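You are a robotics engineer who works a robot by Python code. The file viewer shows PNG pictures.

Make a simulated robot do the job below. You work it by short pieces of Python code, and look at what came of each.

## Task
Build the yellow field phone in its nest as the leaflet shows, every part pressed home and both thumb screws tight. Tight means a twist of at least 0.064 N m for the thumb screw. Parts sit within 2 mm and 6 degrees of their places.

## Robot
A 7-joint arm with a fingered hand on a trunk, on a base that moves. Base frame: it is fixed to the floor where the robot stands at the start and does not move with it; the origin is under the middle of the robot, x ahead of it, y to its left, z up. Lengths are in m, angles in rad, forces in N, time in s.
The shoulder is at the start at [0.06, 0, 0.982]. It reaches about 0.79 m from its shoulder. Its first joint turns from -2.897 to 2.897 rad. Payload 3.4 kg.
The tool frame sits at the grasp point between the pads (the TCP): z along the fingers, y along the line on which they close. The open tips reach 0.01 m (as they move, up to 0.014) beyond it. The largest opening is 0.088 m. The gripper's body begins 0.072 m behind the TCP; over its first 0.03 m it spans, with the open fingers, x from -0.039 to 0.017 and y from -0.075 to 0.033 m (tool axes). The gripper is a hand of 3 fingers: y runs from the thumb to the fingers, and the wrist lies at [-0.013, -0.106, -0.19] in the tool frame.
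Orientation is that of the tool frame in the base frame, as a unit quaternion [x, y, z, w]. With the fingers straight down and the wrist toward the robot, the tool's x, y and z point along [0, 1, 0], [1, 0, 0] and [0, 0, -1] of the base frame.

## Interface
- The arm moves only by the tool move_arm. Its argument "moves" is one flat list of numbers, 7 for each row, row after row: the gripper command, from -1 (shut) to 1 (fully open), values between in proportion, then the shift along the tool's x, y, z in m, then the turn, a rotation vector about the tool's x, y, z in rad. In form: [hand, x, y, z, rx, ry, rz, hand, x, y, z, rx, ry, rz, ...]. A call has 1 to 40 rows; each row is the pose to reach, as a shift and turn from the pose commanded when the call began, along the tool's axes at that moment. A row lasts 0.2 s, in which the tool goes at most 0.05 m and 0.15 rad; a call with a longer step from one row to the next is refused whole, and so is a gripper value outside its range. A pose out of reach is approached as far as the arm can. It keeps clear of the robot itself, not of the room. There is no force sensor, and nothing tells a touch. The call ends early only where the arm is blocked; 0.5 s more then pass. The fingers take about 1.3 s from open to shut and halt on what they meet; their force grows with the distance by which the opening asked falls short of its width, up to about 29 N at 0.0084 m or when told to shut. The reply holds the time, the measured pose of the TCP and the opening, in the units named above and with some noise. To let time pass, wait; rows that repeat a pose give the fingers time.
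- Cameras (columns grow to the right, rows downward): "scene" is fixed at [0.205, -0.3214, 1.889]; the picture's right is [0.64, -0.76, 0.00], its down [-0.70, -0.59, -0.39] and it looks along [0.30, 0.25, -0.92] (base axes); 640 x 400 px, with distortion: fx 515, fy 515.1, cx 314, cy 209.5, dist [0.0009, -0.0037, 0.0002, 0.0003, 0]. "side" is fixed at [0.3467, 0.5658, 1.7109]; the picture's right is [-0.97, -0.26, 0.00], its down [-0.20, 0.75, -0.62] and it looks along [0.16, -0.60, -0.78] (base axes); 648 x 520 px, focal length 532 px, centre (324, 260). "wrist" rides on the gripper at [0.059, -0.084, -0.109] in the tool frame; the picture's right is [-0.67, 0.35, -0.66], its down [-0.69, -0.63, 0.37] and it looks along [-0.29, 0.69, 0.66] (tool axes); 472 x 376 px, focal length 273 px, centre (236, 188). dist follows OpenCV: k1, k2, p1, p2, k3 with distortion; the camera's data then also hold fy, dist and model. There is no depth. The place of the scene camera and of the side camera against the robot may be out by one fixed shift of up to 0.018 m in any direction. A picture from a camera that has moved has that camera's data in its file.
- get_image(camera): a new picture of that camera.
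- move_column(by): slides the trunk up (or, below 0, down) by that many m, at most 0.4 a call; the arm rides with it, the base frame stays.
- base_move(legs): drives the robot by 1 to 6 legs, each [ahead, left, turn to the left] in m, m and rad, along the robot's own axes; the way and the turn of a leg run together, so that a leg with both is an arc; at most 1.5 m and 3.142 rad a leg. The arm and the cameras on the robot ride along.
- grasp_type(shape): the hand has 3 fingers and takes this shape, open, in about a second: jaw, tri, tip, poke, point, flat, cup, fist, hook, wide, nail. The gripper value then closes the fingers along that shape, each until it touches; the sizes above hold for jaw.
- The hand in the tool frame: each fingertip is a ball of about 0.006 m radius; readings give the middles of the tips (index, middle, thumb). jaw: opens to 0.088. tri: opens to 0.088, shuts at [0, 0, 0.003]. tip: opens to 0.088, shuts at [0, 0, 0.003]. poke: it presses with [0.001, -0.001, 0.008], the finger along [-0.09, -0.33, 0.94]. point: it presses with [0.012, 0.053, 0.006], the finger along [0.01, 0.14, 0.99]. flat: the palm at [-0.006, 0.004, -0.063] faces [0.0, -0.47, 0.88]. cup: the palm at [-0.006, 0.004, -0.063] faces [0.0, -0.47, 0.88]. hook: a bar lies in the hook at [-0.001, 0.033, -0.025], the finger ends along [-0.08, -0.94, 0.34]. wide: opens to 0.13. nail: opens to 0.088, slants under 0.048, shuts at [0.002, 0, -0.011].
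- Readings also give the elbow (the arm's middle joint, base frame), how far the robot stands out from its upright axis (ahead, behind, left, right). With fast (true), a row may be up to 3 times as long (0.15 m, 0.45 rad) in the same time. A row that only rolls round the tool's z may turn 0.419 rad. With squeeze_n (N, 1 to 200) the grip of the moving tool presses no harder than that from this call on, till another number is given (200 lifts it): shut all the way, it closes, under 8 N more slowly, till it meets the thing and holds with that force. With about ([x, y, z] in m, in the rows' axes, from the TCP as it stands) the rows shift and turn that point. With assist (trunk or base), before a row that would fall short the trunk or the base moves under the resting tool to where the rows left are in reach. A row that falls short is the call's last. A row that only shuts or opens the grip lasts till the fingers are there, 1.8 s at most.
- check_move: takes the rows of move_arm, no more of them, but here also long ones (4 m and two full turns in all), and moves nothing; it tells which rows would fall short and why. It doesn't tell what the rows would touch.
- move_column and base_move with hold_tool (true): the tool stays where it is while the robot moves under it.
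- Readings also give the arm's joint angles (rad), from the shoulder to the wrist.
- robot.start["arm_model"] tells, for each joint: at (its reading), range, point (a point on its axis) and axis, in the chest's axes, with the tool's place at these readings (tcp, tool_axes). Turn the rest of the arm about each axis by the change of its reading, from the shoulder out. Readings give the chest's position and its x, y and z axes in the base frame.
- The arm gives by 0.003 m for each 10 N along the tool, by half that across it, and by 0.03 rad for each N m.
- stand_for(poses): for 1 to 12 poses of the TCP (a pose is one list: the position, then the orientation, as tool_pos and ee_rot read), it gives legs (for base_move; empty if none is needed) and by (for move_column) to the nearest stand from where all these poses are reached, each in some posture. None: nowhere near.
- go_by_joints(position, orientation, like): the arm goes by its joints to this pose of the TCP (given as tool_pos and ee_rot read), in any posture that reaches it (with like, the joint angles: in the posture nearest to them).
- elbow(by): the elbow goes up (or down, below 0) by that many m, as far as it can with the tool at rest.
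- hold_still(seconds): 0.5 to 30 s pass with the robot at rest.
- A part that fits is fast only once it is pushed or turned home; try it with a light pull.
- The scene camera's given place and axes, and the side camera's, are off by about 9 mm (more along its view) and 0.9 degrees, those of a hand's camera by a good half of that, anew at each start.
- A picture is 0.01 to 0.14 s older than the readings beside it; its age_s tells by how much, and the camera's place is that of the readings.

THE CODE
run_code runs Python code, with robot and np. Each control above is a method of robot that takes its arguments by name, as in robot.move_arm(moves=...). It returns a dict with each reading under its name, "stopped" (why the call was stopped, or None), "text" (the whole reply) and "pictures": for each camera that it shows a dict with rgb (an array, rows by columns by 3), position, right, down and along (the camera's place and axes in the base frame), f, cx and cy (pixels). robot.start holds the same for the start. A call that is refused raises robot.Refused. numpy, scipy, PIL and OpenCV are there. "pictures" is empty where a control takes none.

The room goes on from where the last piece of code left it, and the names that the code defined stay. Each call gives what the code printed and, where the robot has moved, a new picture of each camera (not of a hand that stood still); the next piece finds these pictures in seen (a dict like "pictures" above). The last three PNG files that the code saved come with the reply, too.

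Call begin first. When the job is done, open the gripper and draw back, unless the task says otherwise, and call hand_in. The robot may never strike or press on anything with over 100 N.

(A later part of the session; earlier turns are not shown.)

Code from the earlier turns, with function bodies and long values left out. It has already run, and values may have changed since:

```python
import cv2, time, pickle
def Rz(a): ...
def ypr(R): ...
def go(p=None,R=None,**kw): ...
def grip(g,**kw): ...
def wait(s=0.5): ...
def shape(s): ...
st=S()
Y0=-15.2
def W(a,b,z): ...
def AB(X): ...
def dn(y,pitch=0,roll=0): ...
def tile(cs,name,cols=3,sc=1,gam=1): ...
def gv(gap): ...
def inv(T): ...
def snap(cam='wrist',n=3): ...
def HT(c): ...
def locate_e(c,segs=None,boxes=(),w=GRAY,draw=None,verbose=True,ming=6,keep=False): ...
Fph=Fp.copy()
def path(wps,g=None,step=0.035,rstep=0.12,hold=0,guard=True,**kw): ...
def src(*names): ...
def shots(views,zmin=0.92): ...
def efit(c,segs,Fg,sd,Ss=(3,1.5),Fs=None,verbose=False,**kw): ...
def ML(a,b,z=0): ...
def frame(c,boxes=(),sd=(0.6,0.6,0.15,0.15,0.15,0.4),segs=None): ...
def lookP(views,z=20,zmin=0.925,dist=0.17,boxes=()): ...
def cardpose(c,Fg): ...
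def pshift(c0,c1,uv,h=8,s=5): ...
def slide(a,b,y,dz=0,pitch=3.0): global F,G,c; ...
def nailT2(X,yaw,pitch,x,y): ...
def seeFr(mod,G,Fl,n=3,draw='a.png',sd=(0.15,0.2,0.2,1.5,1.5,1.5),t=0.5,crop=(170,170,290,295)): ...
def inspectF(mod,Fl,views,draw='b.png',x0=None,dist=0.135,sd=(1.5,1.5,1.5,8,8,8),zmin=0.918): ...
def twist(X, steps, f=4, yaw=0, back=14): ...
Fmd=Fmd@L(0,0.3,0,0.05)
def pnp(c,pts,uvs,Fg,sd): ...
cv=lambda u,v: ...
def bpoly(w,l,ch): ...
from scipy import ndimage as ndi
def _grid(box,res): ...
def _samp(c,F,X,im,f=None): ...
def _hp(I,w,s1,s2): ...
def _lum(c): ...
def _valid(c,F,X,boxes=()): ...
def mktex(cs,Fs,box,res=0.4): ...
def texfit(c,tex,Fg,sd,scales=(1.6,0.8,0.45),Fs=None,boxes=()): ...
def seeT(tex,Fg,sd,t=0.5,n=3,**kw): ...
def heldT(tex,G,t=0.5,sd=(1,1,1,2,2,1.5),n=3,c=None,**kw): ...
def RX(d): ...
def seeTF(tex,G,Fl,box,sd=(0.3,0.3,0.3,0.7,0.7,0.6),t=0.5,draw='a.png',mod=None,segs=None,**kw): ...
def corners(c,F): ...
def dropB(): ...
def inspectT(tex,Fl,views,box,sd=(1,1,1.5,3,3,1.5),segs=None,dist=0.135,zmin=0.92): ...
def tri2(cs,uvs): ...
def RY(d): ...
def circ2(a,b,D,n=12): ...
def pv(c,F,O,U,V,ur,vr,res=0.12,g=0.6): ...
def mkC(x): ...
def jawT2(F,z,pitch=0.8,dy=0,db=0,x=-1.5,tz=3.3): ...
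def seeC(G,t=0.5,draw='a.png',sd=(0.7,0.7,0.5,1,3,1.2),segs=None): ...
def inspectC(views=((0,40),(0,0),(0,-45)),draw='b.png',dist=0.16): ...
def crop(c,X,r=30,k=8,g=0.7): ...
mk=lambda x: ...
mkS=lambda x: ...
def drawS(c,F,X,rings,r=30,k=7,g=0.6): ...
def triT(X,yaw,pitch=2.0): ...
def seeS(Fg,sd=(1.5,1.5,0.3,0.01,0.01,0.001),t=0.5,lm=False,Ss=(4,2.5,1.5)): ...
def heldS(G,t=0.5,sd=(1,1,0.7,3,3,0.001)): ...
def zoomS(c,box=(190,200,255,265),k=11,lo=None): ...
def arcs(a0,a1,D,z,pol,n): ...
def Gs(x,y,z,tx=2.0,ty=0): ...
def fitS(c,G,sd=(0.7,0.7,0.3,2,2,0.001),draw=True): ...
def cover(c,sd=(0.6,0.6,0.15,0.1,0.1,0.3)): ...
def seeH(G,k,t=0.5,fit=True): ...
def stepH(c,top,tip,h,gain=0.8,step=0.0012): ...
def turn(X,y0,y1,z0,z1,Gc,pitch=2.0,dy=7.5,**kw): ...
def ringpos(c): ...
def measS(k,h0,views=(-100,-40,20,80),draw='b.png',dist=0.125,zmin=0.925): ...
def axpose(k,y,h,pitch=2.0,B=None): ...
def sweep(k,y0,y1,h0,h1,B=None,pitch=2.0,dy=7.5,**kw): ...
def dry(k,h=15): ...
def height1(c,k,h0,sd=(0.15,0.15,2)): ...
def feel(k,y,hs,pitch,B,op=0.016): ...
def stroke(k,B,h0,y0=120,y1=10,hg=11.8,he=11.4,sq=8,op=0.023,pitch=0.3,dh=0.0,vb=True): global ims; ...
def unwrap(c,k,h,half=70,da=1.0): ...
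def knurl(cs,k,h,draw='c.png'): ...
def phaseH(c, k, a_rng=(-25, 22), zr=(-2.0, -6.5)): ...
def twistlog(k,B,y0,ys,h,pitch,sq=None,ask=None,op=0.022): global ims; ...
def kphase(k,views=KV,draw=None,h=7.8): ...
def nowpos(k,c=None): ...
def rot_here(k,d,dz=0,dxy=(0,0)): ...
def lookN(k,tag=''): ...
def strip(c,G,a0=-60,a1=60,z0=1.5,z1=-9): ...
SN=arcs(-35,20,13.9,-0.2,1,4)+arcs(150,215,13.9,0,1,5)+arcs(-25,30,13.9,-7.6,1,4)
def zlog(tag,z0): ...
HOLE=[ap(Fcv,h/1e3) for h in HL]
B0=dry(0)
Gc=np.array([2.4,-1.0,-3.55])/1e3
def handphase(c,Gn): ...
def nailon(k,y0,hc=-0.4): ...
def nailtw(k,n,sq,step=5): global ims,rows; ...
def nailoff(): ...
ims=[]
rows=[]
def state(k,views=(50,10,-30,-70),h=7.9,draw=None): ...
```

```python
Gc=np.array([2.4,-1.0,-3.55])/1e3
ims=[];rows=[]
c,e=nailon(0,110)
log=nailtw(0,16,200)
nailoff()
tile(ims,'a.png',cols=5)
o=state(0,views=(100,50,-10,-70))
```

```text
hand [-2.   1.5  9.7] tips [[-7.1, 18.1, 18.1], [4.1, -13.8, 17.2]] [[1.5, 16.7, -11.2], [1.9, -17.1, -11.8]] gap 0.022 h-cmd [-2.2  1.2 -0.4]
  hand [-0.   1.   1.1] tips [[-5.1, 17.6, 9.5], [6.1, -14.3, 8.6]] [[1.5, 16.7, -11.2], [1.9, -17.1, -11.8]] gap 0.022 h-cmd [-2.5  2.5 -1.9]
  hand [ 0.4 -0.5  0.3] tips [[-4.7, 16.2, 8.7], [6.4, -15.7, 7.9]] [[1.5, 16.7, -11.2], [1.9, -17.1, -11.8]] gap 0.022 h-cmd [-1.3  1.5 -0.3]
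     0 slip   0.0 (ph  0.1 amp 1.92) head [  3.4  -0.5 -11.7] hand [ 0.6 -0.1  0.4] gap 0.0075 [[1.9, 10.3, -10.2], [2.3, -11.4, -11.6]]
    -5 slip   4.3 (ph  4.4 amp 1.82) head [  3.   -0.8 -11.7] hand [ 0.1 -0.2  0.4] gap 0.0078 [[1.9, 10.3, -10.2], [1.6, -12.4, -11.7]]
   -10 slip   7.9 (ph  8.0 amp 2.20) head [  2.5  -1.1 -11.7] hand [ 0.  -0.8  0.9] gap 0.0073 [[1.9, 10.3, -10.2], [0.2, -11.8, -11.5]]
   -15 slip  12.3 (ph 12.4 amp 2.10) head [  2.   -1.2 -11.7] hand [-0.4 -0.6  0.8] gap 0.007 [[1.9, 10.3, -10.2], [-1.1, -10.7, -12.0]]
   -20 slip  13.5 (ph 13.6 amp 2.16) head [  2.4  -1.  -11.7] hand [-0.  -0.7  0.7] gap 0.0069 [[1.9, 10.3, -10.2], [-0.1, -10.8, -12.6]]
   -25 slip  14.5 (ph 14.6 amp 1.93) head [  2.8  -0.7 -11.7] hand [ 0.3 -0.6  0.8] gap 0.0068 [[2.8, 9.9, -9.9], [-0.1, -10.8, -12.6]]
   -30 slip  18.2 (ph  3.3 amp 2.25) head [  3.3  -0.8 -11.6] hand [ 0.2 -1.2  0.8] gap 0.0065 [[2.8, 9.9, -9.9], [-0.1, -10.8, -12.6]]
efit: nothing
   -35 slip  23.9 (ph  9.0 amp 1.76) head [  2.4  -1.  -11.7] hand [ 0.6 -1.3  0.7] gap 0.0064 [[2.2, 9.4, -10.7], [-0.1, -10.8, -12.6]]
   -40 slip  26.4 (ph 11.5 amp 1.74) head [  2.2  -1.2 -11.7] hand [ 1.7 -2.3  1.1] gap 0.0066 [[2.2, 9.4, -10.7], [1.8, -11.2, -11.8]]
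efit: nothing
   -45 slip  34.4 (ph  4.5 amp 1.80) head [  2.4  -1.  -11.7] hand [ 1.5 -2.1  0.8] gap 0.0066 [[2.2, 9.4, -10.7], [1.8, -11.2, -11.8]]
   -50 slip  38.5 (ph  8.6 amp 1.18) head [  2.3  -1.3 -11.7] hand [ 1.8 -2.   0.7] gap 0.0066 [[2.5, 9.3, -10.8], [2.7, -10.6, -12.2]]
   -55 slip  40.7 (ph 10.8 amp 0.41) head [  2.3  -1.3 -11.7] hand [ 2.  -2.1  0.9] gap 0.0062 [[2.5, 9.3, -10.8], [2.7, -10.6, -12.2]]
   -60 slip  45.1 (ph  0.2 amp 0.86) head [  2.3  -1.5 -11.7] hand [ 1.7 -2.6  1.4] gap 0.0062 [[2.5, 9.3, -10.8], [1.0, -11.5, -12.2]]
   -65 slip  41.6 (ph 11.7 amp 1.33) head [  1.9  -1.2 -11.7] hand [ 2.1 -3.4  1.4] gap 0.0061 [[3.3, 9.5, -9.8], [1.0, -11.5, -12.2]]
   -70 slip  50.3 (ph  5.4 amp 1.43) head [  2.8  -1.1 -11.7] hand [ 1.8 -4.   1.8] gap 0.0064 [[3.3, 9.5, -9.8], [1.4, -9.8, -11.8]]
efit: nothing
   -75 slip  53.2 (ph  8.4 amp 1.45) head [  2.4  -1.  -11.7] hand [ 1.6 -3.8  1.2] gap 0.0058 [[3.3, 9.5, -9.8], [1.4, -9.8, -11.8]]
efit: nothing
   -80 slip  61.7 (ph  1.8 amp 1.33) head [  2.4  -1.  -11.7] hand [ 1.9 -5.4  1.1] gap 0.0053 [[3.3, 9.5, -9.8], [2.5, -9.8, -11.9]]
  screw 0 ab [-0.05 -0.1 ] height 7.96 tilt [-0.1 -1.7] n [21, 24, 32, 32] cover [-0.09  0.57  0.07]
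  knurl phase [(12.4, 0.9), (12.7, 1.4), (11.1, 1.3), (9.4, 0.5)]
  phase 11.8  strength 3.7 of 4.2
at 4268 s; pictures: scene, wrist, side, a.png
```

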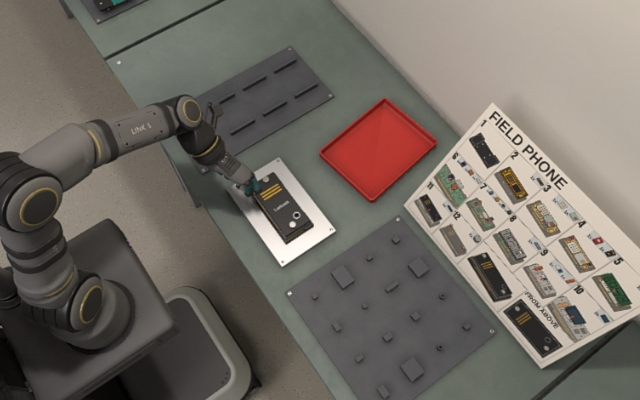

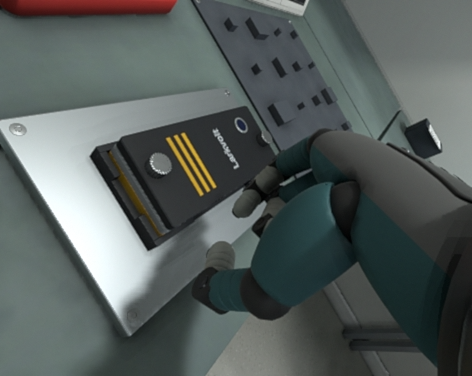

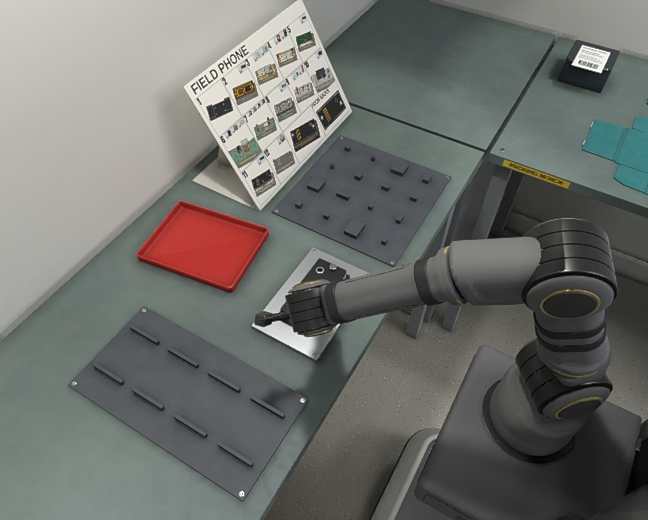

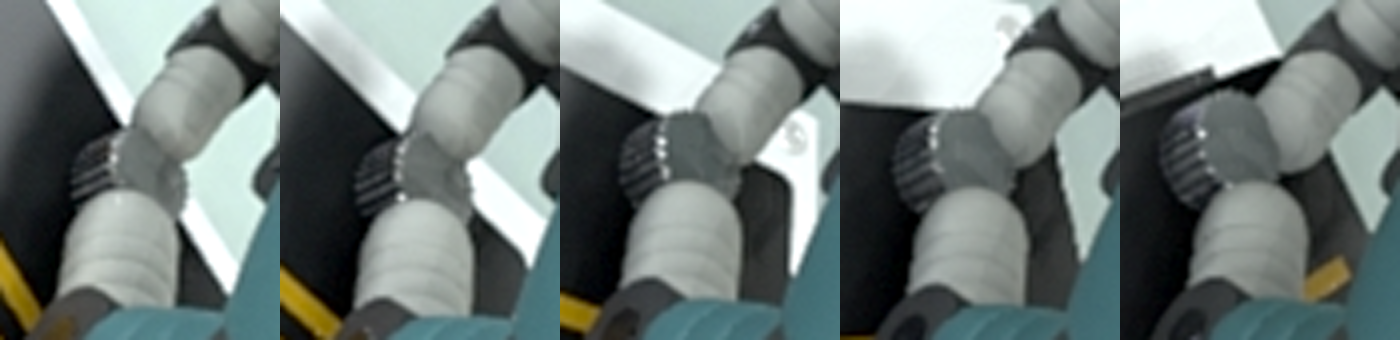

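```python
print((AB(B0[0])*1e3).round(1),[(AB(b)*1e3).round(1).tolist() for b in B0])
def nailtw2(k,n,sq,step=5,gain=0.6,h=0.0):
    global ims,rows
    grip(-1,squeeze_n=sq); Gn=Gs(2.4,-1.0,-11.7,2.5,0); cum=0; pp=None; log=[]; e=np.zeros(3)
    for i in range(n+1):
        if i: rot_here(k,-step,dz=np.clip(-gain*(e[2]-h),-0.3,0.3),dxy=np.clip(-gain*e[:2],-0.6,0.6))
        wait(0.5); c=snap(n=3); locate_e(c,boxes=[(Fph,62,140,0,st.ph_h)],verbose=False); ph,am,G_,row=handphase(c,Gn); rows.append(row)
        if pp is not None: d=(ph-pp-step/2+7.5)%15-7.5+step/2; cum+=d
        pp=ph; e=AB(c['P']+c['Rt']@Gc-HOLE[k])*1e3; log.append(cum)
        print('  %4d slip %5.1f (ph %4.1f amp %.2f)'%(-step*i,cum,ph,am),'head',(G_[:3,3]*1e3).round(1),'hand',e.round(1),'gap',st.last['finger_gap'],(c['tips'][[0,2]]*1e3).round(1).tolist())
        if i%3==0: ims.append(zoomS(c,box=(195,185,265,270),k=4))
        if st.last['finger_gap']<0.004: print('pinch lost'); break
    return log
ims=[];rows=[]
c,e=nailon(0,110)
log=nailtw2(0,12,200)
nailoff()
tile(ims,'a.png',cols=5)
o=state(0,views=(100,50,-10,-70))
```

```text
[ 0.1  1.  -0.7] [[0.1, 1.0, -0.7], [-0.0, -0.4, -0.6], [0.3, -0.1, -0.8], [-0.7, 0.1, -0.3]]
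Traceback (most recent call last):
  File "code393", line 10, in nailon
    q_,R=axpose(k,y0,20,2.5); go(np.r_[st.p[:2],max(st.p[2],q_[2])],step=0.006); path([(q_,R)]); go(*axpose(k,y0,10,2.5),step=0.005); c,e=nowpos(k)
                                                                                 ~~~~^^^^^^^^^^
  File "code154", line 14, in path
    return send(rows,g,**kw)
  File "code64", line 8, in send
    r=_send(rows[:n],g[:n] if hasattr(g,'__len__') else g,**kw); rows=rows[n:]
  File "code65", line 6, in _send
    r=_send2(rows,g,**kw)
RuntimeError: would fall short: row 18, 19, 20, 21, 22 (row 18: joint 6, 7 at its end (1 is at the shoulder); short by 0.003 m and 0.122 rad; another posture of the arm reaches the last pose; with assist the robot looks for a place from which the rows are in reach)
at 4269 s; pictures: scene, wrist, side
```

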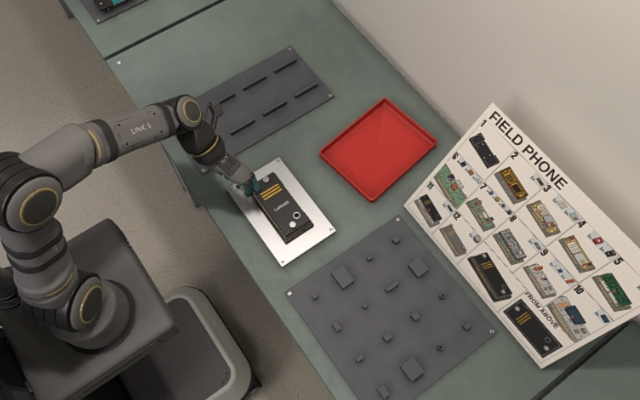

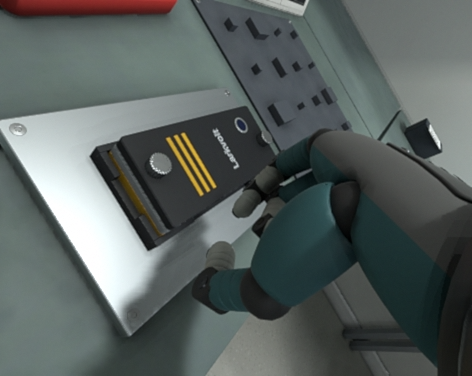

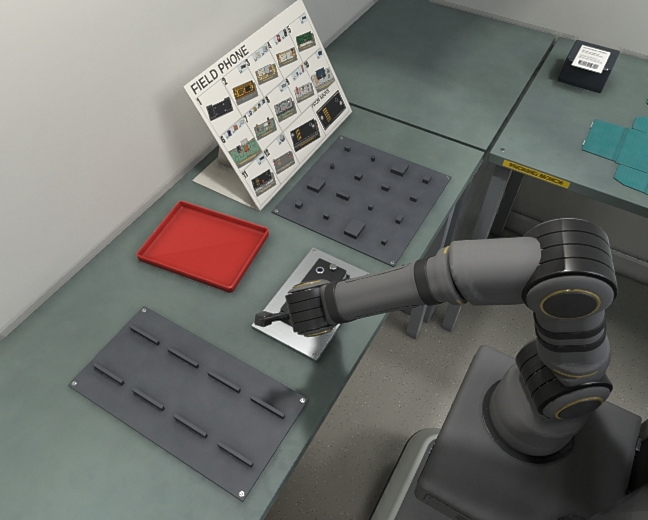

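```python
def via(k,y=20):
    go(np.r_[st.p[:2],max(st.p[2],0.925)],step=0.008); go(np.r_[HOLE[k][:2],0.928],dn(y))
via(0)
ims=[];rows=[]
c,e=nailon(0,110)
log=nailtw2(0,12,200)
nailoff()
tile(ims,'a.png',cols=5)
o=state(0,views=(100,50,-10,-70))
```

```text
hand [-1.4  2.   9. ] tips [[-6.4, 16.9, 16.9], [4.6, -13.3, 17.1]] [[2.0, 15.1, -10.7], [1.9, -17.0, -12.4]] gap 0.0218 h-cmd [-1.7  2.7 -1.1]
  hand [-0.1 -0.6  2.4] tips [[-5.1, 14.4, 10.3], [5.9, -15.8, 10.5]] [[2.0, 15.1, -10.7], [1.9, -17.0, -12.4]] gap 0.0218 h-cmd [-2.4  1.6 -1.1]
  hand [-0.1 -0.1 -0.1] tips [[-5.1, 14.9, 7.7], [5.9, -15.3, 8.0]] [[2.0, 15.1, -10.7], [1.9, -17.0, -12.4]] gap 0.0221 h-cmd [-1.6  1.7 -0.1]
     0 slip   0.0 (ph  5.8 amp 1.08) head [  2.6  -0.9 -11.7] hand [-1.1  0.2  0.2] gap 0.008 [[2.8, 8.4, -10.5], [1.6, -13.1, -11.9]]
efit: nothing
    -5 slip  -1.2 (ph  4.6 amp 0.83) head [  2.4  -1.  -11.7] hand [-1.  -0.8  0.9] gap 0.0062 [[2.8, 8.4, -10.5], [0.1, -12.3, -12.3]]
efit: nothing
   -10 slip   2.3 (ph  8.1 amp 1.83) head [  2.4  -1.  -11.7] hand [-0.9  0.4 -0.1] gap 0.0061 [[2.8, 8.4, -10.5], [0.1, -12.3, -12.3]]
   -15 slip  -0.2 (ph  5.6 amp 2.31) head [  2.1  -1.  -11.7] hand [-0.1  0.4  0.1] gap 0.0061 [[2.8, 8.4, -10.5], [0.1, -12.3, -12.3]]
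   -20 slip   1.0 (ph  6.7 amp 2.34) head [  2.5  -1.4 -11.6] hand [0.6 0.5 0. ] gap 0.0061 [[2.8, 8.4, -10.5], [0.1, -12.3, -12.3]]
efit: nothing
   -25 slip   3.4 (ph  9.2 amp 1.36) head [  2.4  -1.  -11.7] hand [ 2.1 -0.1 -0.1] gap 0.006 [[2.8, 8.4, -10.5], [2.2, -12.6, -11.7]]
   -30 slip   9.9 (ph  0.7 amp 2.07) head [  2.5  -1.  -11.7] hand [ 1.7 -0.5  0.2] gap 0.0059 [[2.8, 8.4, -10.5], [1.2, -12.7, -12.2]]
efit: nothing
   -35 slip  17.5 (ph  8.3 amp 2.11) head [  2.4  -1.  -11.7] hand [ 1.5 -0.6  0. ] gap 0.0059 [[2.8, 8.4, -10.5], [1.2, -12.7, -12.2]]
efit: nothing
   -40 slip  26.7 (ph  2.4 amp 1.86) head [  2.4  -1.  -11.7] hand [ 1.1 -0.6  0.2] gap 0.0062 [[2.8, 8.4, -10.5], [1.1, -11.9, -11.3]]
efit: nothing
   -45 slip  31.5 (ph  7.3 amp 1.70) head [  2.4  -1.  -11.7] hand [ 1.3 -0.4 -0.2] gap 0.0062 [[2.8, 8.4, -10.5], [1.1, -11.9, -11.3]]
efit: nothing
   -50 slip  34.2 (ph  9.9 amp 2.07) head [  2.4  -1.  -11.7] hand [ 0.7 -0.8  1.3] gap 0.0062 [[2.8, 8.4, -10.5], [1.1, -11.9, -11.3]]
efit: nothing
   -55 slip  42.0 (ph  2.8 amp 2.15) head [  2.4  -1.  -11.7] hand [ 0.4 -0.6  0.9] gap 0.0063 [[2.8, 8.4, -10.5], [1.1, -11.9, -11.3]]
   -60 slip  44.2 (ph  4.9 amp 1.80) head [  3.3  -0.8 -11.7] hand [ 0.1 -0.4  0.5] gap 0.0067 [[2.8, 8.4, -10.5], [3.7, -11.9, -11.6]]
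  screw 0 ab [-0.03 -0.1 ] height 7.97 tilt [-0.1 -1.3] n [20, 24, 32, 32] cover [-0.03  0.34  0.08]
  knurl phase [(14.2, 1.4), (12.2, 1.1), (10.4, 1.7), (9.3, 0.5)]
  phase 11.7  strength 3.5 of 4.7
at 4317 s; pictures: scene, wrist, side, a.png
```

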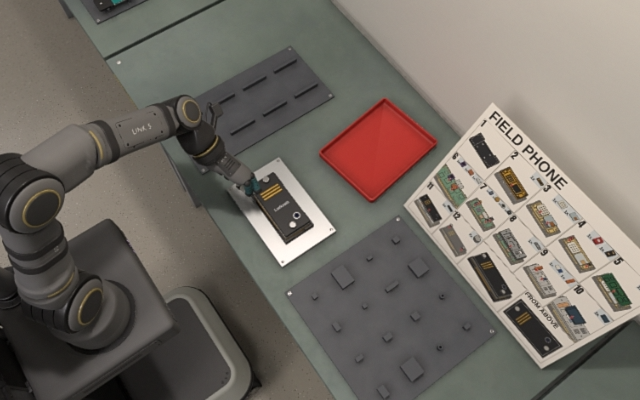

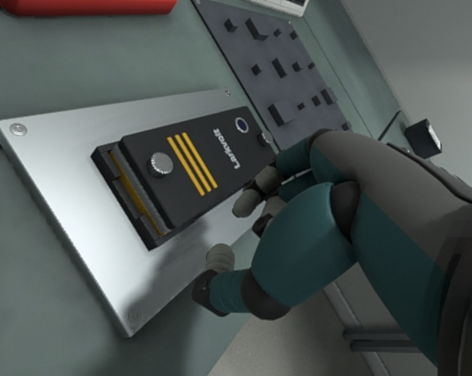

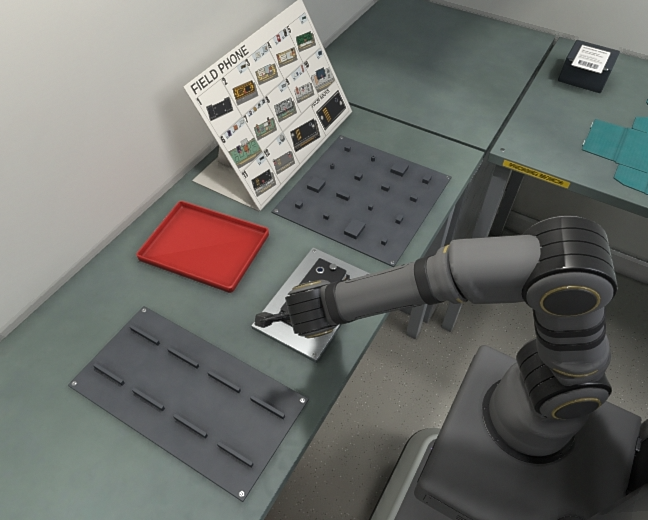

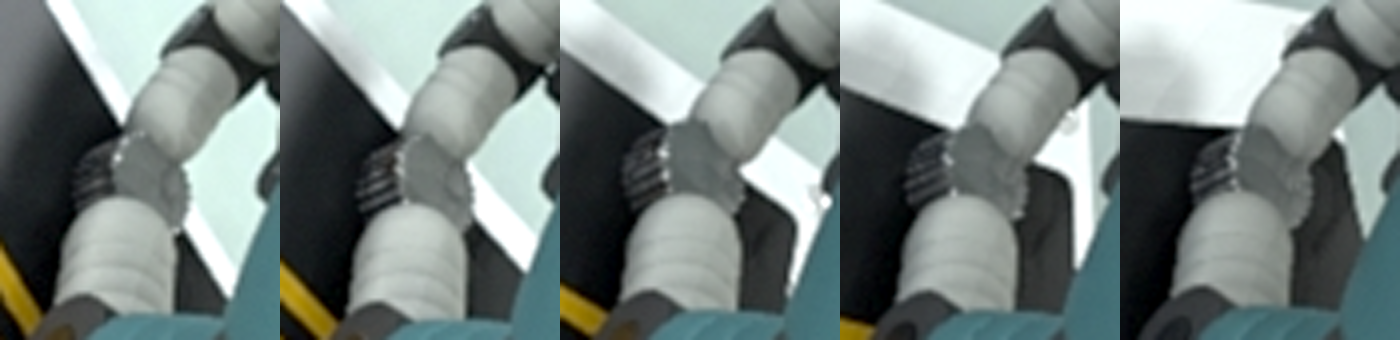

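```python
via(0)
ims=[];rows=[]
c,e=nailon(0,90)
grip(-1,squeeze_n=200); seq=[]
e=np.zeros(3)
for i in range(15):
    if i: rot_here(0,-3,dz=np.clip(-0.3*(e[2]-0.0),-0.2,0.2),dxy=np.clip(-0.3*e[:2],-0.3,0.3))
    wait(0.5); c=snap(n=4); locate_e(c,boxes=[(Fph,62,140,0,st.ph_h)],verbose=False); e=AB(c['P']+c['Rt']@Gc-HOLE[0])*1e3; seq.append(c)
    print(-3*i,e.round(1),st.last['finger_gap'],(c['tips'][[0,2]]*1e3).round(1).tolist())
nailoff()
tile([zoomS(c,box=(205,205,255,255),k=6) for c in seq],'a.png',cols=5)
o=state(0,views=(100,50,-10,-70))
```

```text
hand [-1.2  0.7  9.7] tips [[-0.6, 18.5, 17.0], [-1.4, -16.9, 17.0]] [[1.8, 17.1, -10.1], [2.5, -18.3, -11.5]] gap 0.0224 h-cmd [-1.3  0.8 -0.3]
  hand [-0.6  0.2  2.4] tips [[0.1, 18.0, 9.7], [-0.8, -17.4, 9.7]] [[1.8, 17.1, -10.1], [2.5, -18.3, -11.5]] gap 0.0224 h-cmd [-1.8  1.1 -0.4]
  hand [0.1 0.4 0. ] tips [[0.8, 18.2, 7.3], [0.1, -16.0, 7.8]] [[1.8, 17.1, -10.1], [2.3, -17.1, -12.0]] gap 0.0217 h-cmd [-1.6  1.3  0.8]
0 [ 0.4  0.6 -0. ] 0.0085 [[3.8, 8.8, -10.0], [2.3, -13.3, -11.6]]
-3 [-0.4  0.3  0.1] 0.0082 [[2.6, 9.4, -10.6], [0.8, -13.3, -12.0]]
-6 [-0.3  0.5 -0. ] 0.007 [[2.6, 9.4, -10.6], [0.8, -13.3, -12.0]]
-9 [-0.7  0.3  0.2] 0.0068 [[2.6, 9.4, -10.6], [-0.3, -11.4, -11.6]]
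-12 [-0.6  0.3  0.2] 0.0067 [[2.6, 9.4, -10.6], [-0.3, -11.4, -11.6]]
-15 [-0.4  0.4  0.1] 0.0064 [[2.6, 9.4, -10.6], [-1.5, -12.4, -12.4]]
-18 [-0.1  0.   0.1] 0.0068 [[2.6, 9.4, -10.6], [0.4, -12.1, -12.2]]
-21 [ 0.4  0.3 -0.4] 0.0067 [[2.6, 9.4, -10.6], [0.4, -12.1, -12.2]]
-24 [ 0.2  0.1 -0.1] 0.0067 [[2.6, 9.4, -10.6], [-0.5, -12.5, -12.1]]
-27 [ 1.1 -1.2  0.3] 0.0066 [[2.6, 9.4, -10.6], [2.1, -11.4, -12.0]]
-30 [ 3.1 -1.2  0.1] 0.0059 [[2.6, 9.4, -10.6], [2.1, -11.4, -12.0]]
-33 [ 1.1 -0.7 -0.5] 0.0063 [[2.6, 9.4, -10.6], [2.1, -11.4, -12.0]]
-36 [ 0.7 -0.6 -0.3] 0.0063 [[2.6, 9.4, -10.6], [1.1, -11.2, -11.6]]
-39 [ 0.4 -0.5 -0. ] 0.006 [[2.6, 9.4, -10.6], [1.1, -11.2, -11.6]]
-42 [ 0.4  0.1 -0.2] 0.006 [[2.6, 9.4, -10.6], [1.1, -11.2, -11.6]]
  screw 0 ab [-0.05 -0.12] height 7.97 tilt [-0.1 -1.2] n [20, 24, 32, 32] cover [-0.05  0.59  0.08]
  knurl phase [(12.9, 0.9), (12.7, 1.3), (10.2, 1.6), (9.0, 0.5)]
  phase 11.4  strength 3.5 of 4.3
at 4366 s; pictures: scene, wrist, side, a.png
```

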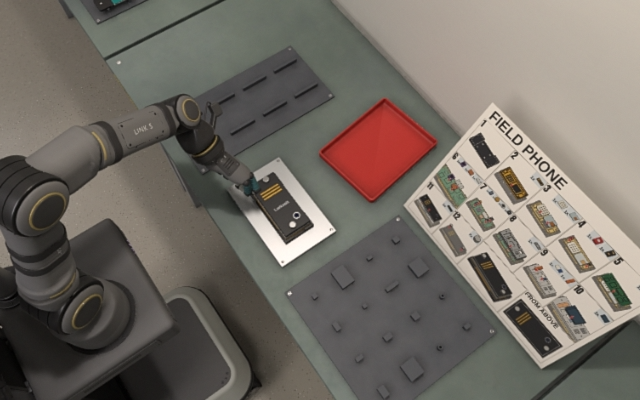

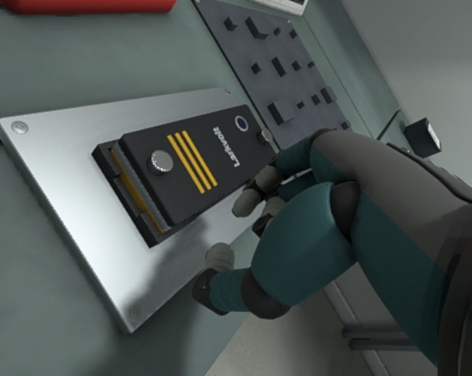

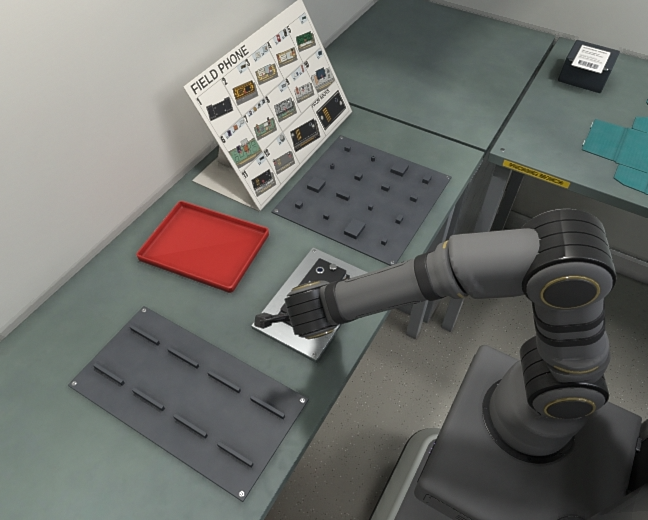

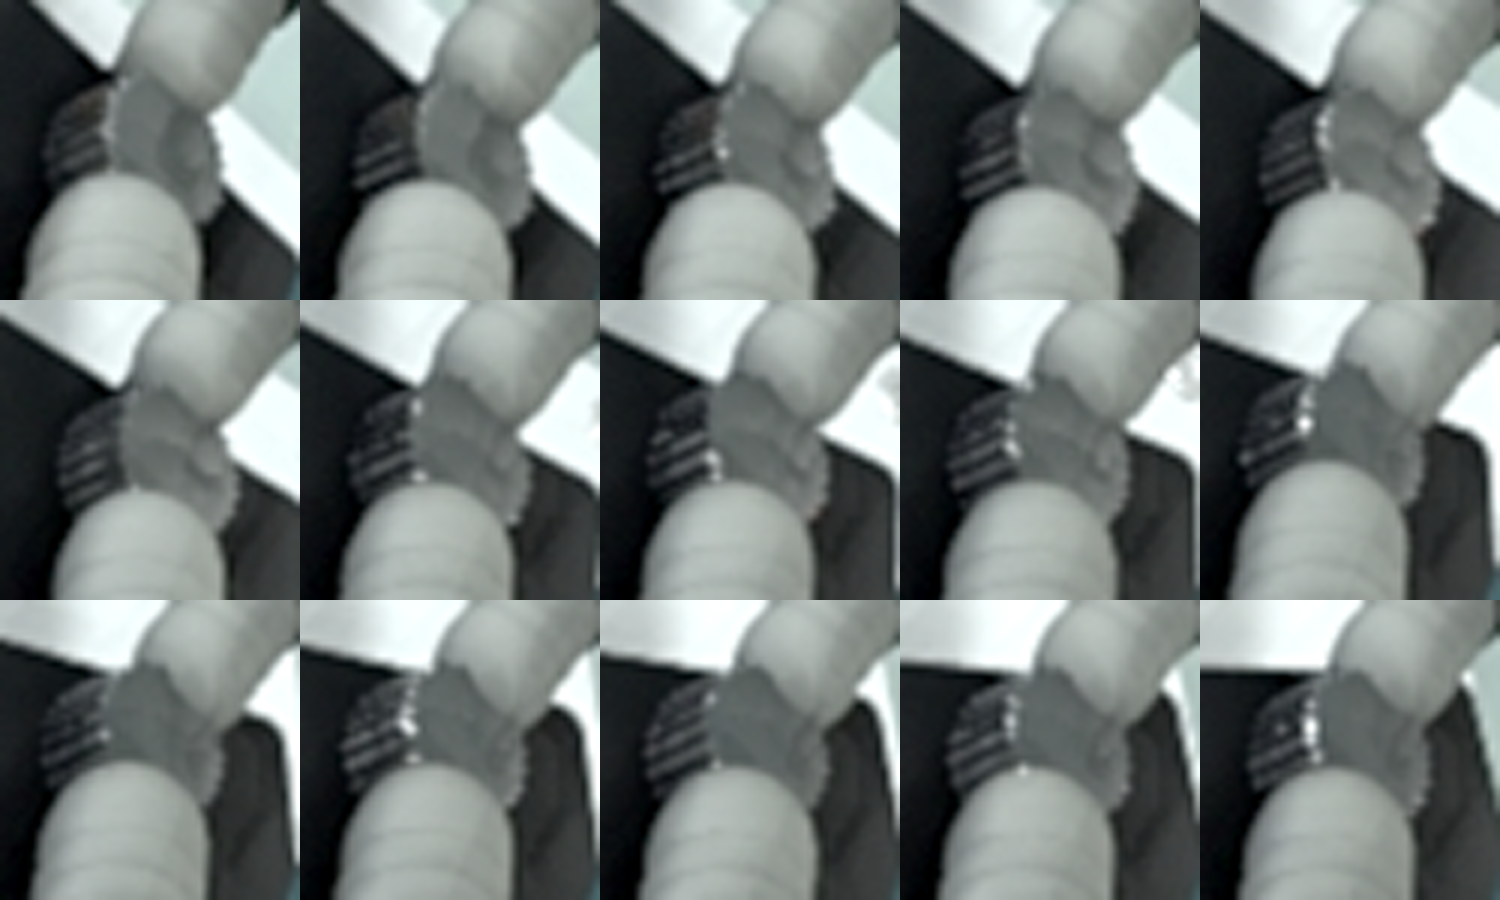

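```python
def rot_sm(k,d,dy=7.5):
    X=st.p+st.R@Gc; R0=st.R.copy(); n=int(np.ceil(abs(d)/dy))
    return path([(X-Rz(d*i/n)@R0@Gc,Rz(d*i/n)@R0) for i in range(1,n+1)],rstep=0.145,guard=False)
def quick(k,y0,d=-45,sq=200,hc=-0.4):
    global ims
    c,e=nailon(k,y0,hc); grip(-1,squeeze_n=sq); wait(0.5); c,e=nowpos(k); ims.append(zoomS(c,box=(195,185,265,270),k=4))
    rot_sm(k,d); c,e=nowpos(k); ims.append(zoomS(c,box=(195,185,265,270),k=4)); nailoff()
via(0); ims=[]
quick(0,100,-45)
tile(ims,'a.png',cols=4)
o=state(0,views=(100,50,-10,-70))
```

```text
hand [-1.6  1.3  9.8] tips [[-4.1, 19.3, 17.0], [1.6, -15.5, 16.3]] [[1.7, 17.4, -10.0], [2.2, -17.8, -10.8]] gap 0.0222 h-cmd [-1.8  1.9 -0.2]
  hand [ 0.1 -0.3  2.6] tips [[-2.3, 17.6, 9.9], [3.3, -17.1, 9.1]] [[1.7, 17.4, -10.0], [2.2, -17.8, -10.8]] gap 0.0222 h-cmd [-1.5  1.3 -0.1]
  hand [-0.4 -0.3 -0.1] tips [[-2.8, 17.6, 7.2], [4.1, -16.6, 7.4]] [[1.7, 17.4, -10.0], [0.9, -17.5, -11.8]] gap 0.0223 h-cmd [-1.9  0.9  1. ]
  hand [-0.5  0.6 -0. ] tips [[-2.3, 12.9, 8.0], [1.8, -11.0, 7.8]] [[2.1, 11.8, -11.0], [2.2, -12.5, -11.9]] gap 0.0105 h-cmd [-1.8  1.5  1. ]
  hand [ 0.   0.6 -0.1] tips [[4.8, 8.0, 7.9], [-1.3, -10.1, 7.8]] [[2.8, 8.1, -11.2], [-2.6, -10.2, -11.8]] gap 0.0054 h-cmd [-1.5  1.2  1. ]
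efit: nothing
  screw 0 ab [0.21 0.67] height 9.55 tilt [ 1.1 -2.6] n [2, 24, 6, 6] cover [0.21 0.47 0.24]
efit: nothing
efit: nothing
  knurl phase [(2.5, 0.1), (5.0, 0.5), (9.2, 0.0), (8.2, 0.1)]
  phase 5.4  strength 0.5 of 0.6
at 4398 s; pictures: scene, wrist, side, a.png
```

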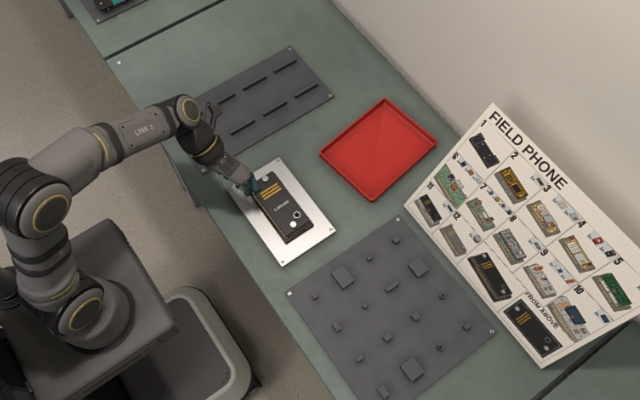

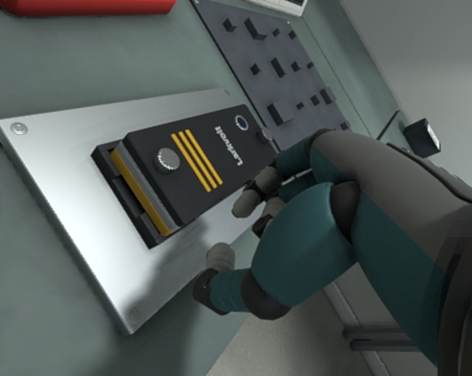

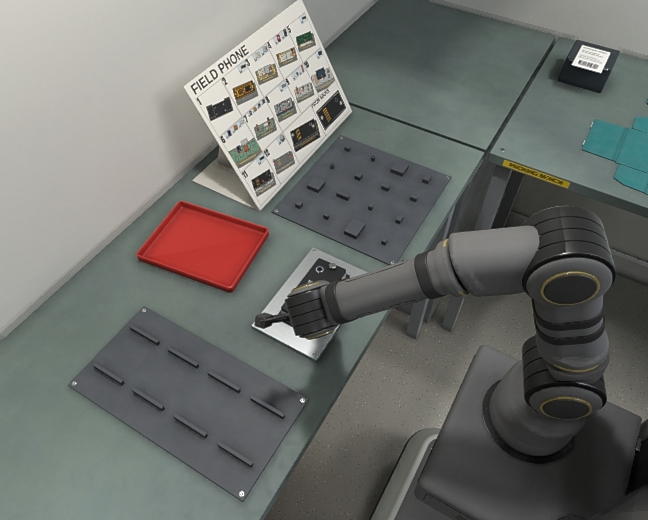

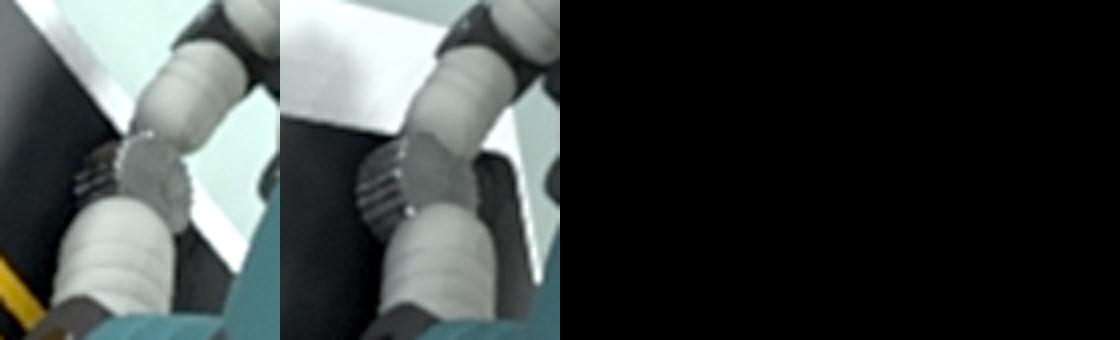

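```python
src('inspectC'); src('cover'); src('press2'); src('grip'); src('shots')
c=snap(n=4)
tile([zoomS(c,box=(60,90,280,270),k=5)],'a.png',cols=1)
```

```text
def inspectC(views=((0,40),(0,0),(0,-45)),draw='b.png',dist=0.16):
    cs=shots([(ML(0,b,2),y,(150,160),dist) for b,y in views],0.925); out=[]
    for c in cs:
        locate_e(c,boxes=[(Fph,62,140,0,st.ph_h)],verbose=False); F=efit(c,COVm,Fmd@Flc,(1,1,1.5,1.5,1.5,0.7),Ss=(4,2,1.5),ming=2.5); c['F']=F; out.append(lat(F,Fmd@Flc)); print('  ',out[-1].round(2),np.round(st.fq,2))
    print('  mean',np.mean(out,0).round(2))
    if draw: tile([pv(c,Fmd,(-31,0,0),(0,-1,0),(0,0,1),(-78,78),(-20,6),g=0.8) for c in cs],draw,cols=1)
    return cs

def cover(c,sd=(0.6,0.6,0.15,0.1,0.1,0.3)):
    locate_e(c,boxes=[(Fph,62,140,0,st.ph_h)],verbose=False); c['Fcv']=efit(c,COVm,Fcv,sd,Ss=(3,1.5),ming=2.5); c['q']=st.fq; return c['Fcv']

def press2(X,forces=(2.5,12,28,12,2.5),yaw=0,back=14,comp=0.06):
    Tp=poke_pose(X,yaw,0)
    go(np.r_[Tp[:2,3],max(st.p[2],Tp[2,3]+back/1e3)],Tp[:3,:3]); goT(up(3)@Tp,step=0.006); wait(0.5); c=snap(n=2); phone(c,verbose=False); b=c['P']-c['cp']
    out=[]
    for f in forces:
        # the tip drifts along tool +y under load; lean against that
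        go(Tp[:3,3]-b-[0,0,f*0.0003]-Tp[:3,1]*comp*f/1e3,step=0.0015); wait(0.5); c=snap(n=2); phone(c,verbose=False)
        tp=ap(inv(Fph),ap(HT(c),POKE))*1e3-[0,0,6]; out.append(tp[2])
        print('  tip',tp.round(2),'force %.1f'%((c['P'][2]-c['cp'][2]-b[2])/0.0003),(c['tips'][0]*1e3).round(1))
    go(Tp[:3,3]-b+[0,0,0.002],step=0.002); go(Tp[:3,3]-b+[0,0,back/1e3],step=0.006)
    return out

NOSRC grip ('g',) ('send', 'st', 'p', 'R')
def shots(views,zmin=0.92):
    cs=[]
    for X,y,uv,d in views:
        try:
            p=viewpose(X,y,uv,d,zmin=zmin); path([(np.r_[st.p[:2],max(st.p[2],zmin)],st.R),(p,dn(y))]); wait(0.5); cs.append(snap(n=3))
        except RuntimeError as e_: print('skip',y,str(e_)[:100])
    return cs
at 4398 s; pictures: a.png
```

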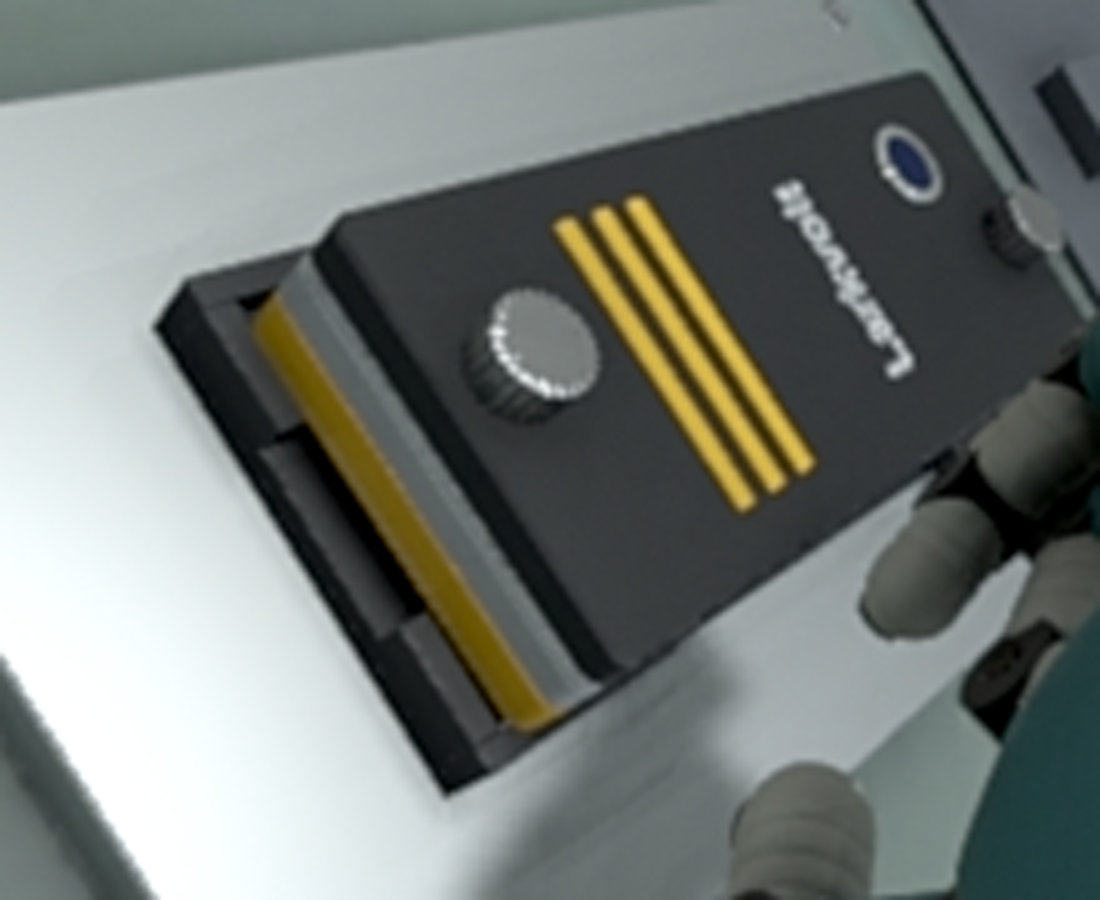

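```python
go(np.r_[st.p[:2],0.94],step=0.008)
st.ph_top=0.917
cs=shots([(ML(0,10,2),y,(160,160),0.16) for y in (-70,-30,10,50,100)],0.94)
for c in cs: locate_e(c,boxes=[(Fph,70,150,0,36)],verbose=False)
tile([zoomS(c,box=(20,40,320,280),k=2) for c in cs],'a.png',cols=3)
tile([pv(c,Fmd,(-31,0,0),(0,-1,0),(0,0,1),(-85,85),(-22,22),g=0.8) for c in cs[1:4]],'b.png',cols=1)
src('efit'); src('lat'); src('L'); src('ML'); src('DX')
```

```text
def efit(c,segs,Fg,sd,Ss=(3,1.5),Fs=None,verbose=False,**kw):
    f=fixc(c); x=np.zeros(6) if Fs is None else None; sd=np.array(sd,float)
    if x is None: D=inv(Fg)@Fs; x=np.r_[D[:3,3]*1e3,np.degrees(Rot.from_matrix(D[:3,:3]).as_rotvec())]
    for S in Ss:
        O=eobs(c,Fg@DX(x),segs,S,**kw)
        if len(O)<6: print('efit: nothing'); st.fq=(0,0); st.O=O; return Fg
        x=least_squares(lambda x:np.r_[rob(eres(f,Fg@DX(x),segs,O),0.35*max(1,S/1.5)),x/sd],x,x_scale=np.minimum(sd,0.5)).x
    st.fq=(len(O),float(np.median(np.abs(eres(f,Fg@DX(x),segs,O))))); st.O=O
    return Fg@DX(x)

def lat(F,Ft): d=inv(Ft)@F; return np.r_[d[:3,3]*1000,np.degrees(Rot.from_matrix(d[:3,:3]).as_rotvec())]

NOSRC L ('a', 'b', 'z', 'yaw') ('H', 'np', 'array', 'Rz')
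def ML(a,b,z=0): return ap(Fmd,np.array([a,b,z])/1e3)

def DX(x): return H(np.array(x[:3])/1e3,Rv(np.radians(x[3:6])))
at 4412 s; pictures: scene, wrist, side, a.png, b.png
```

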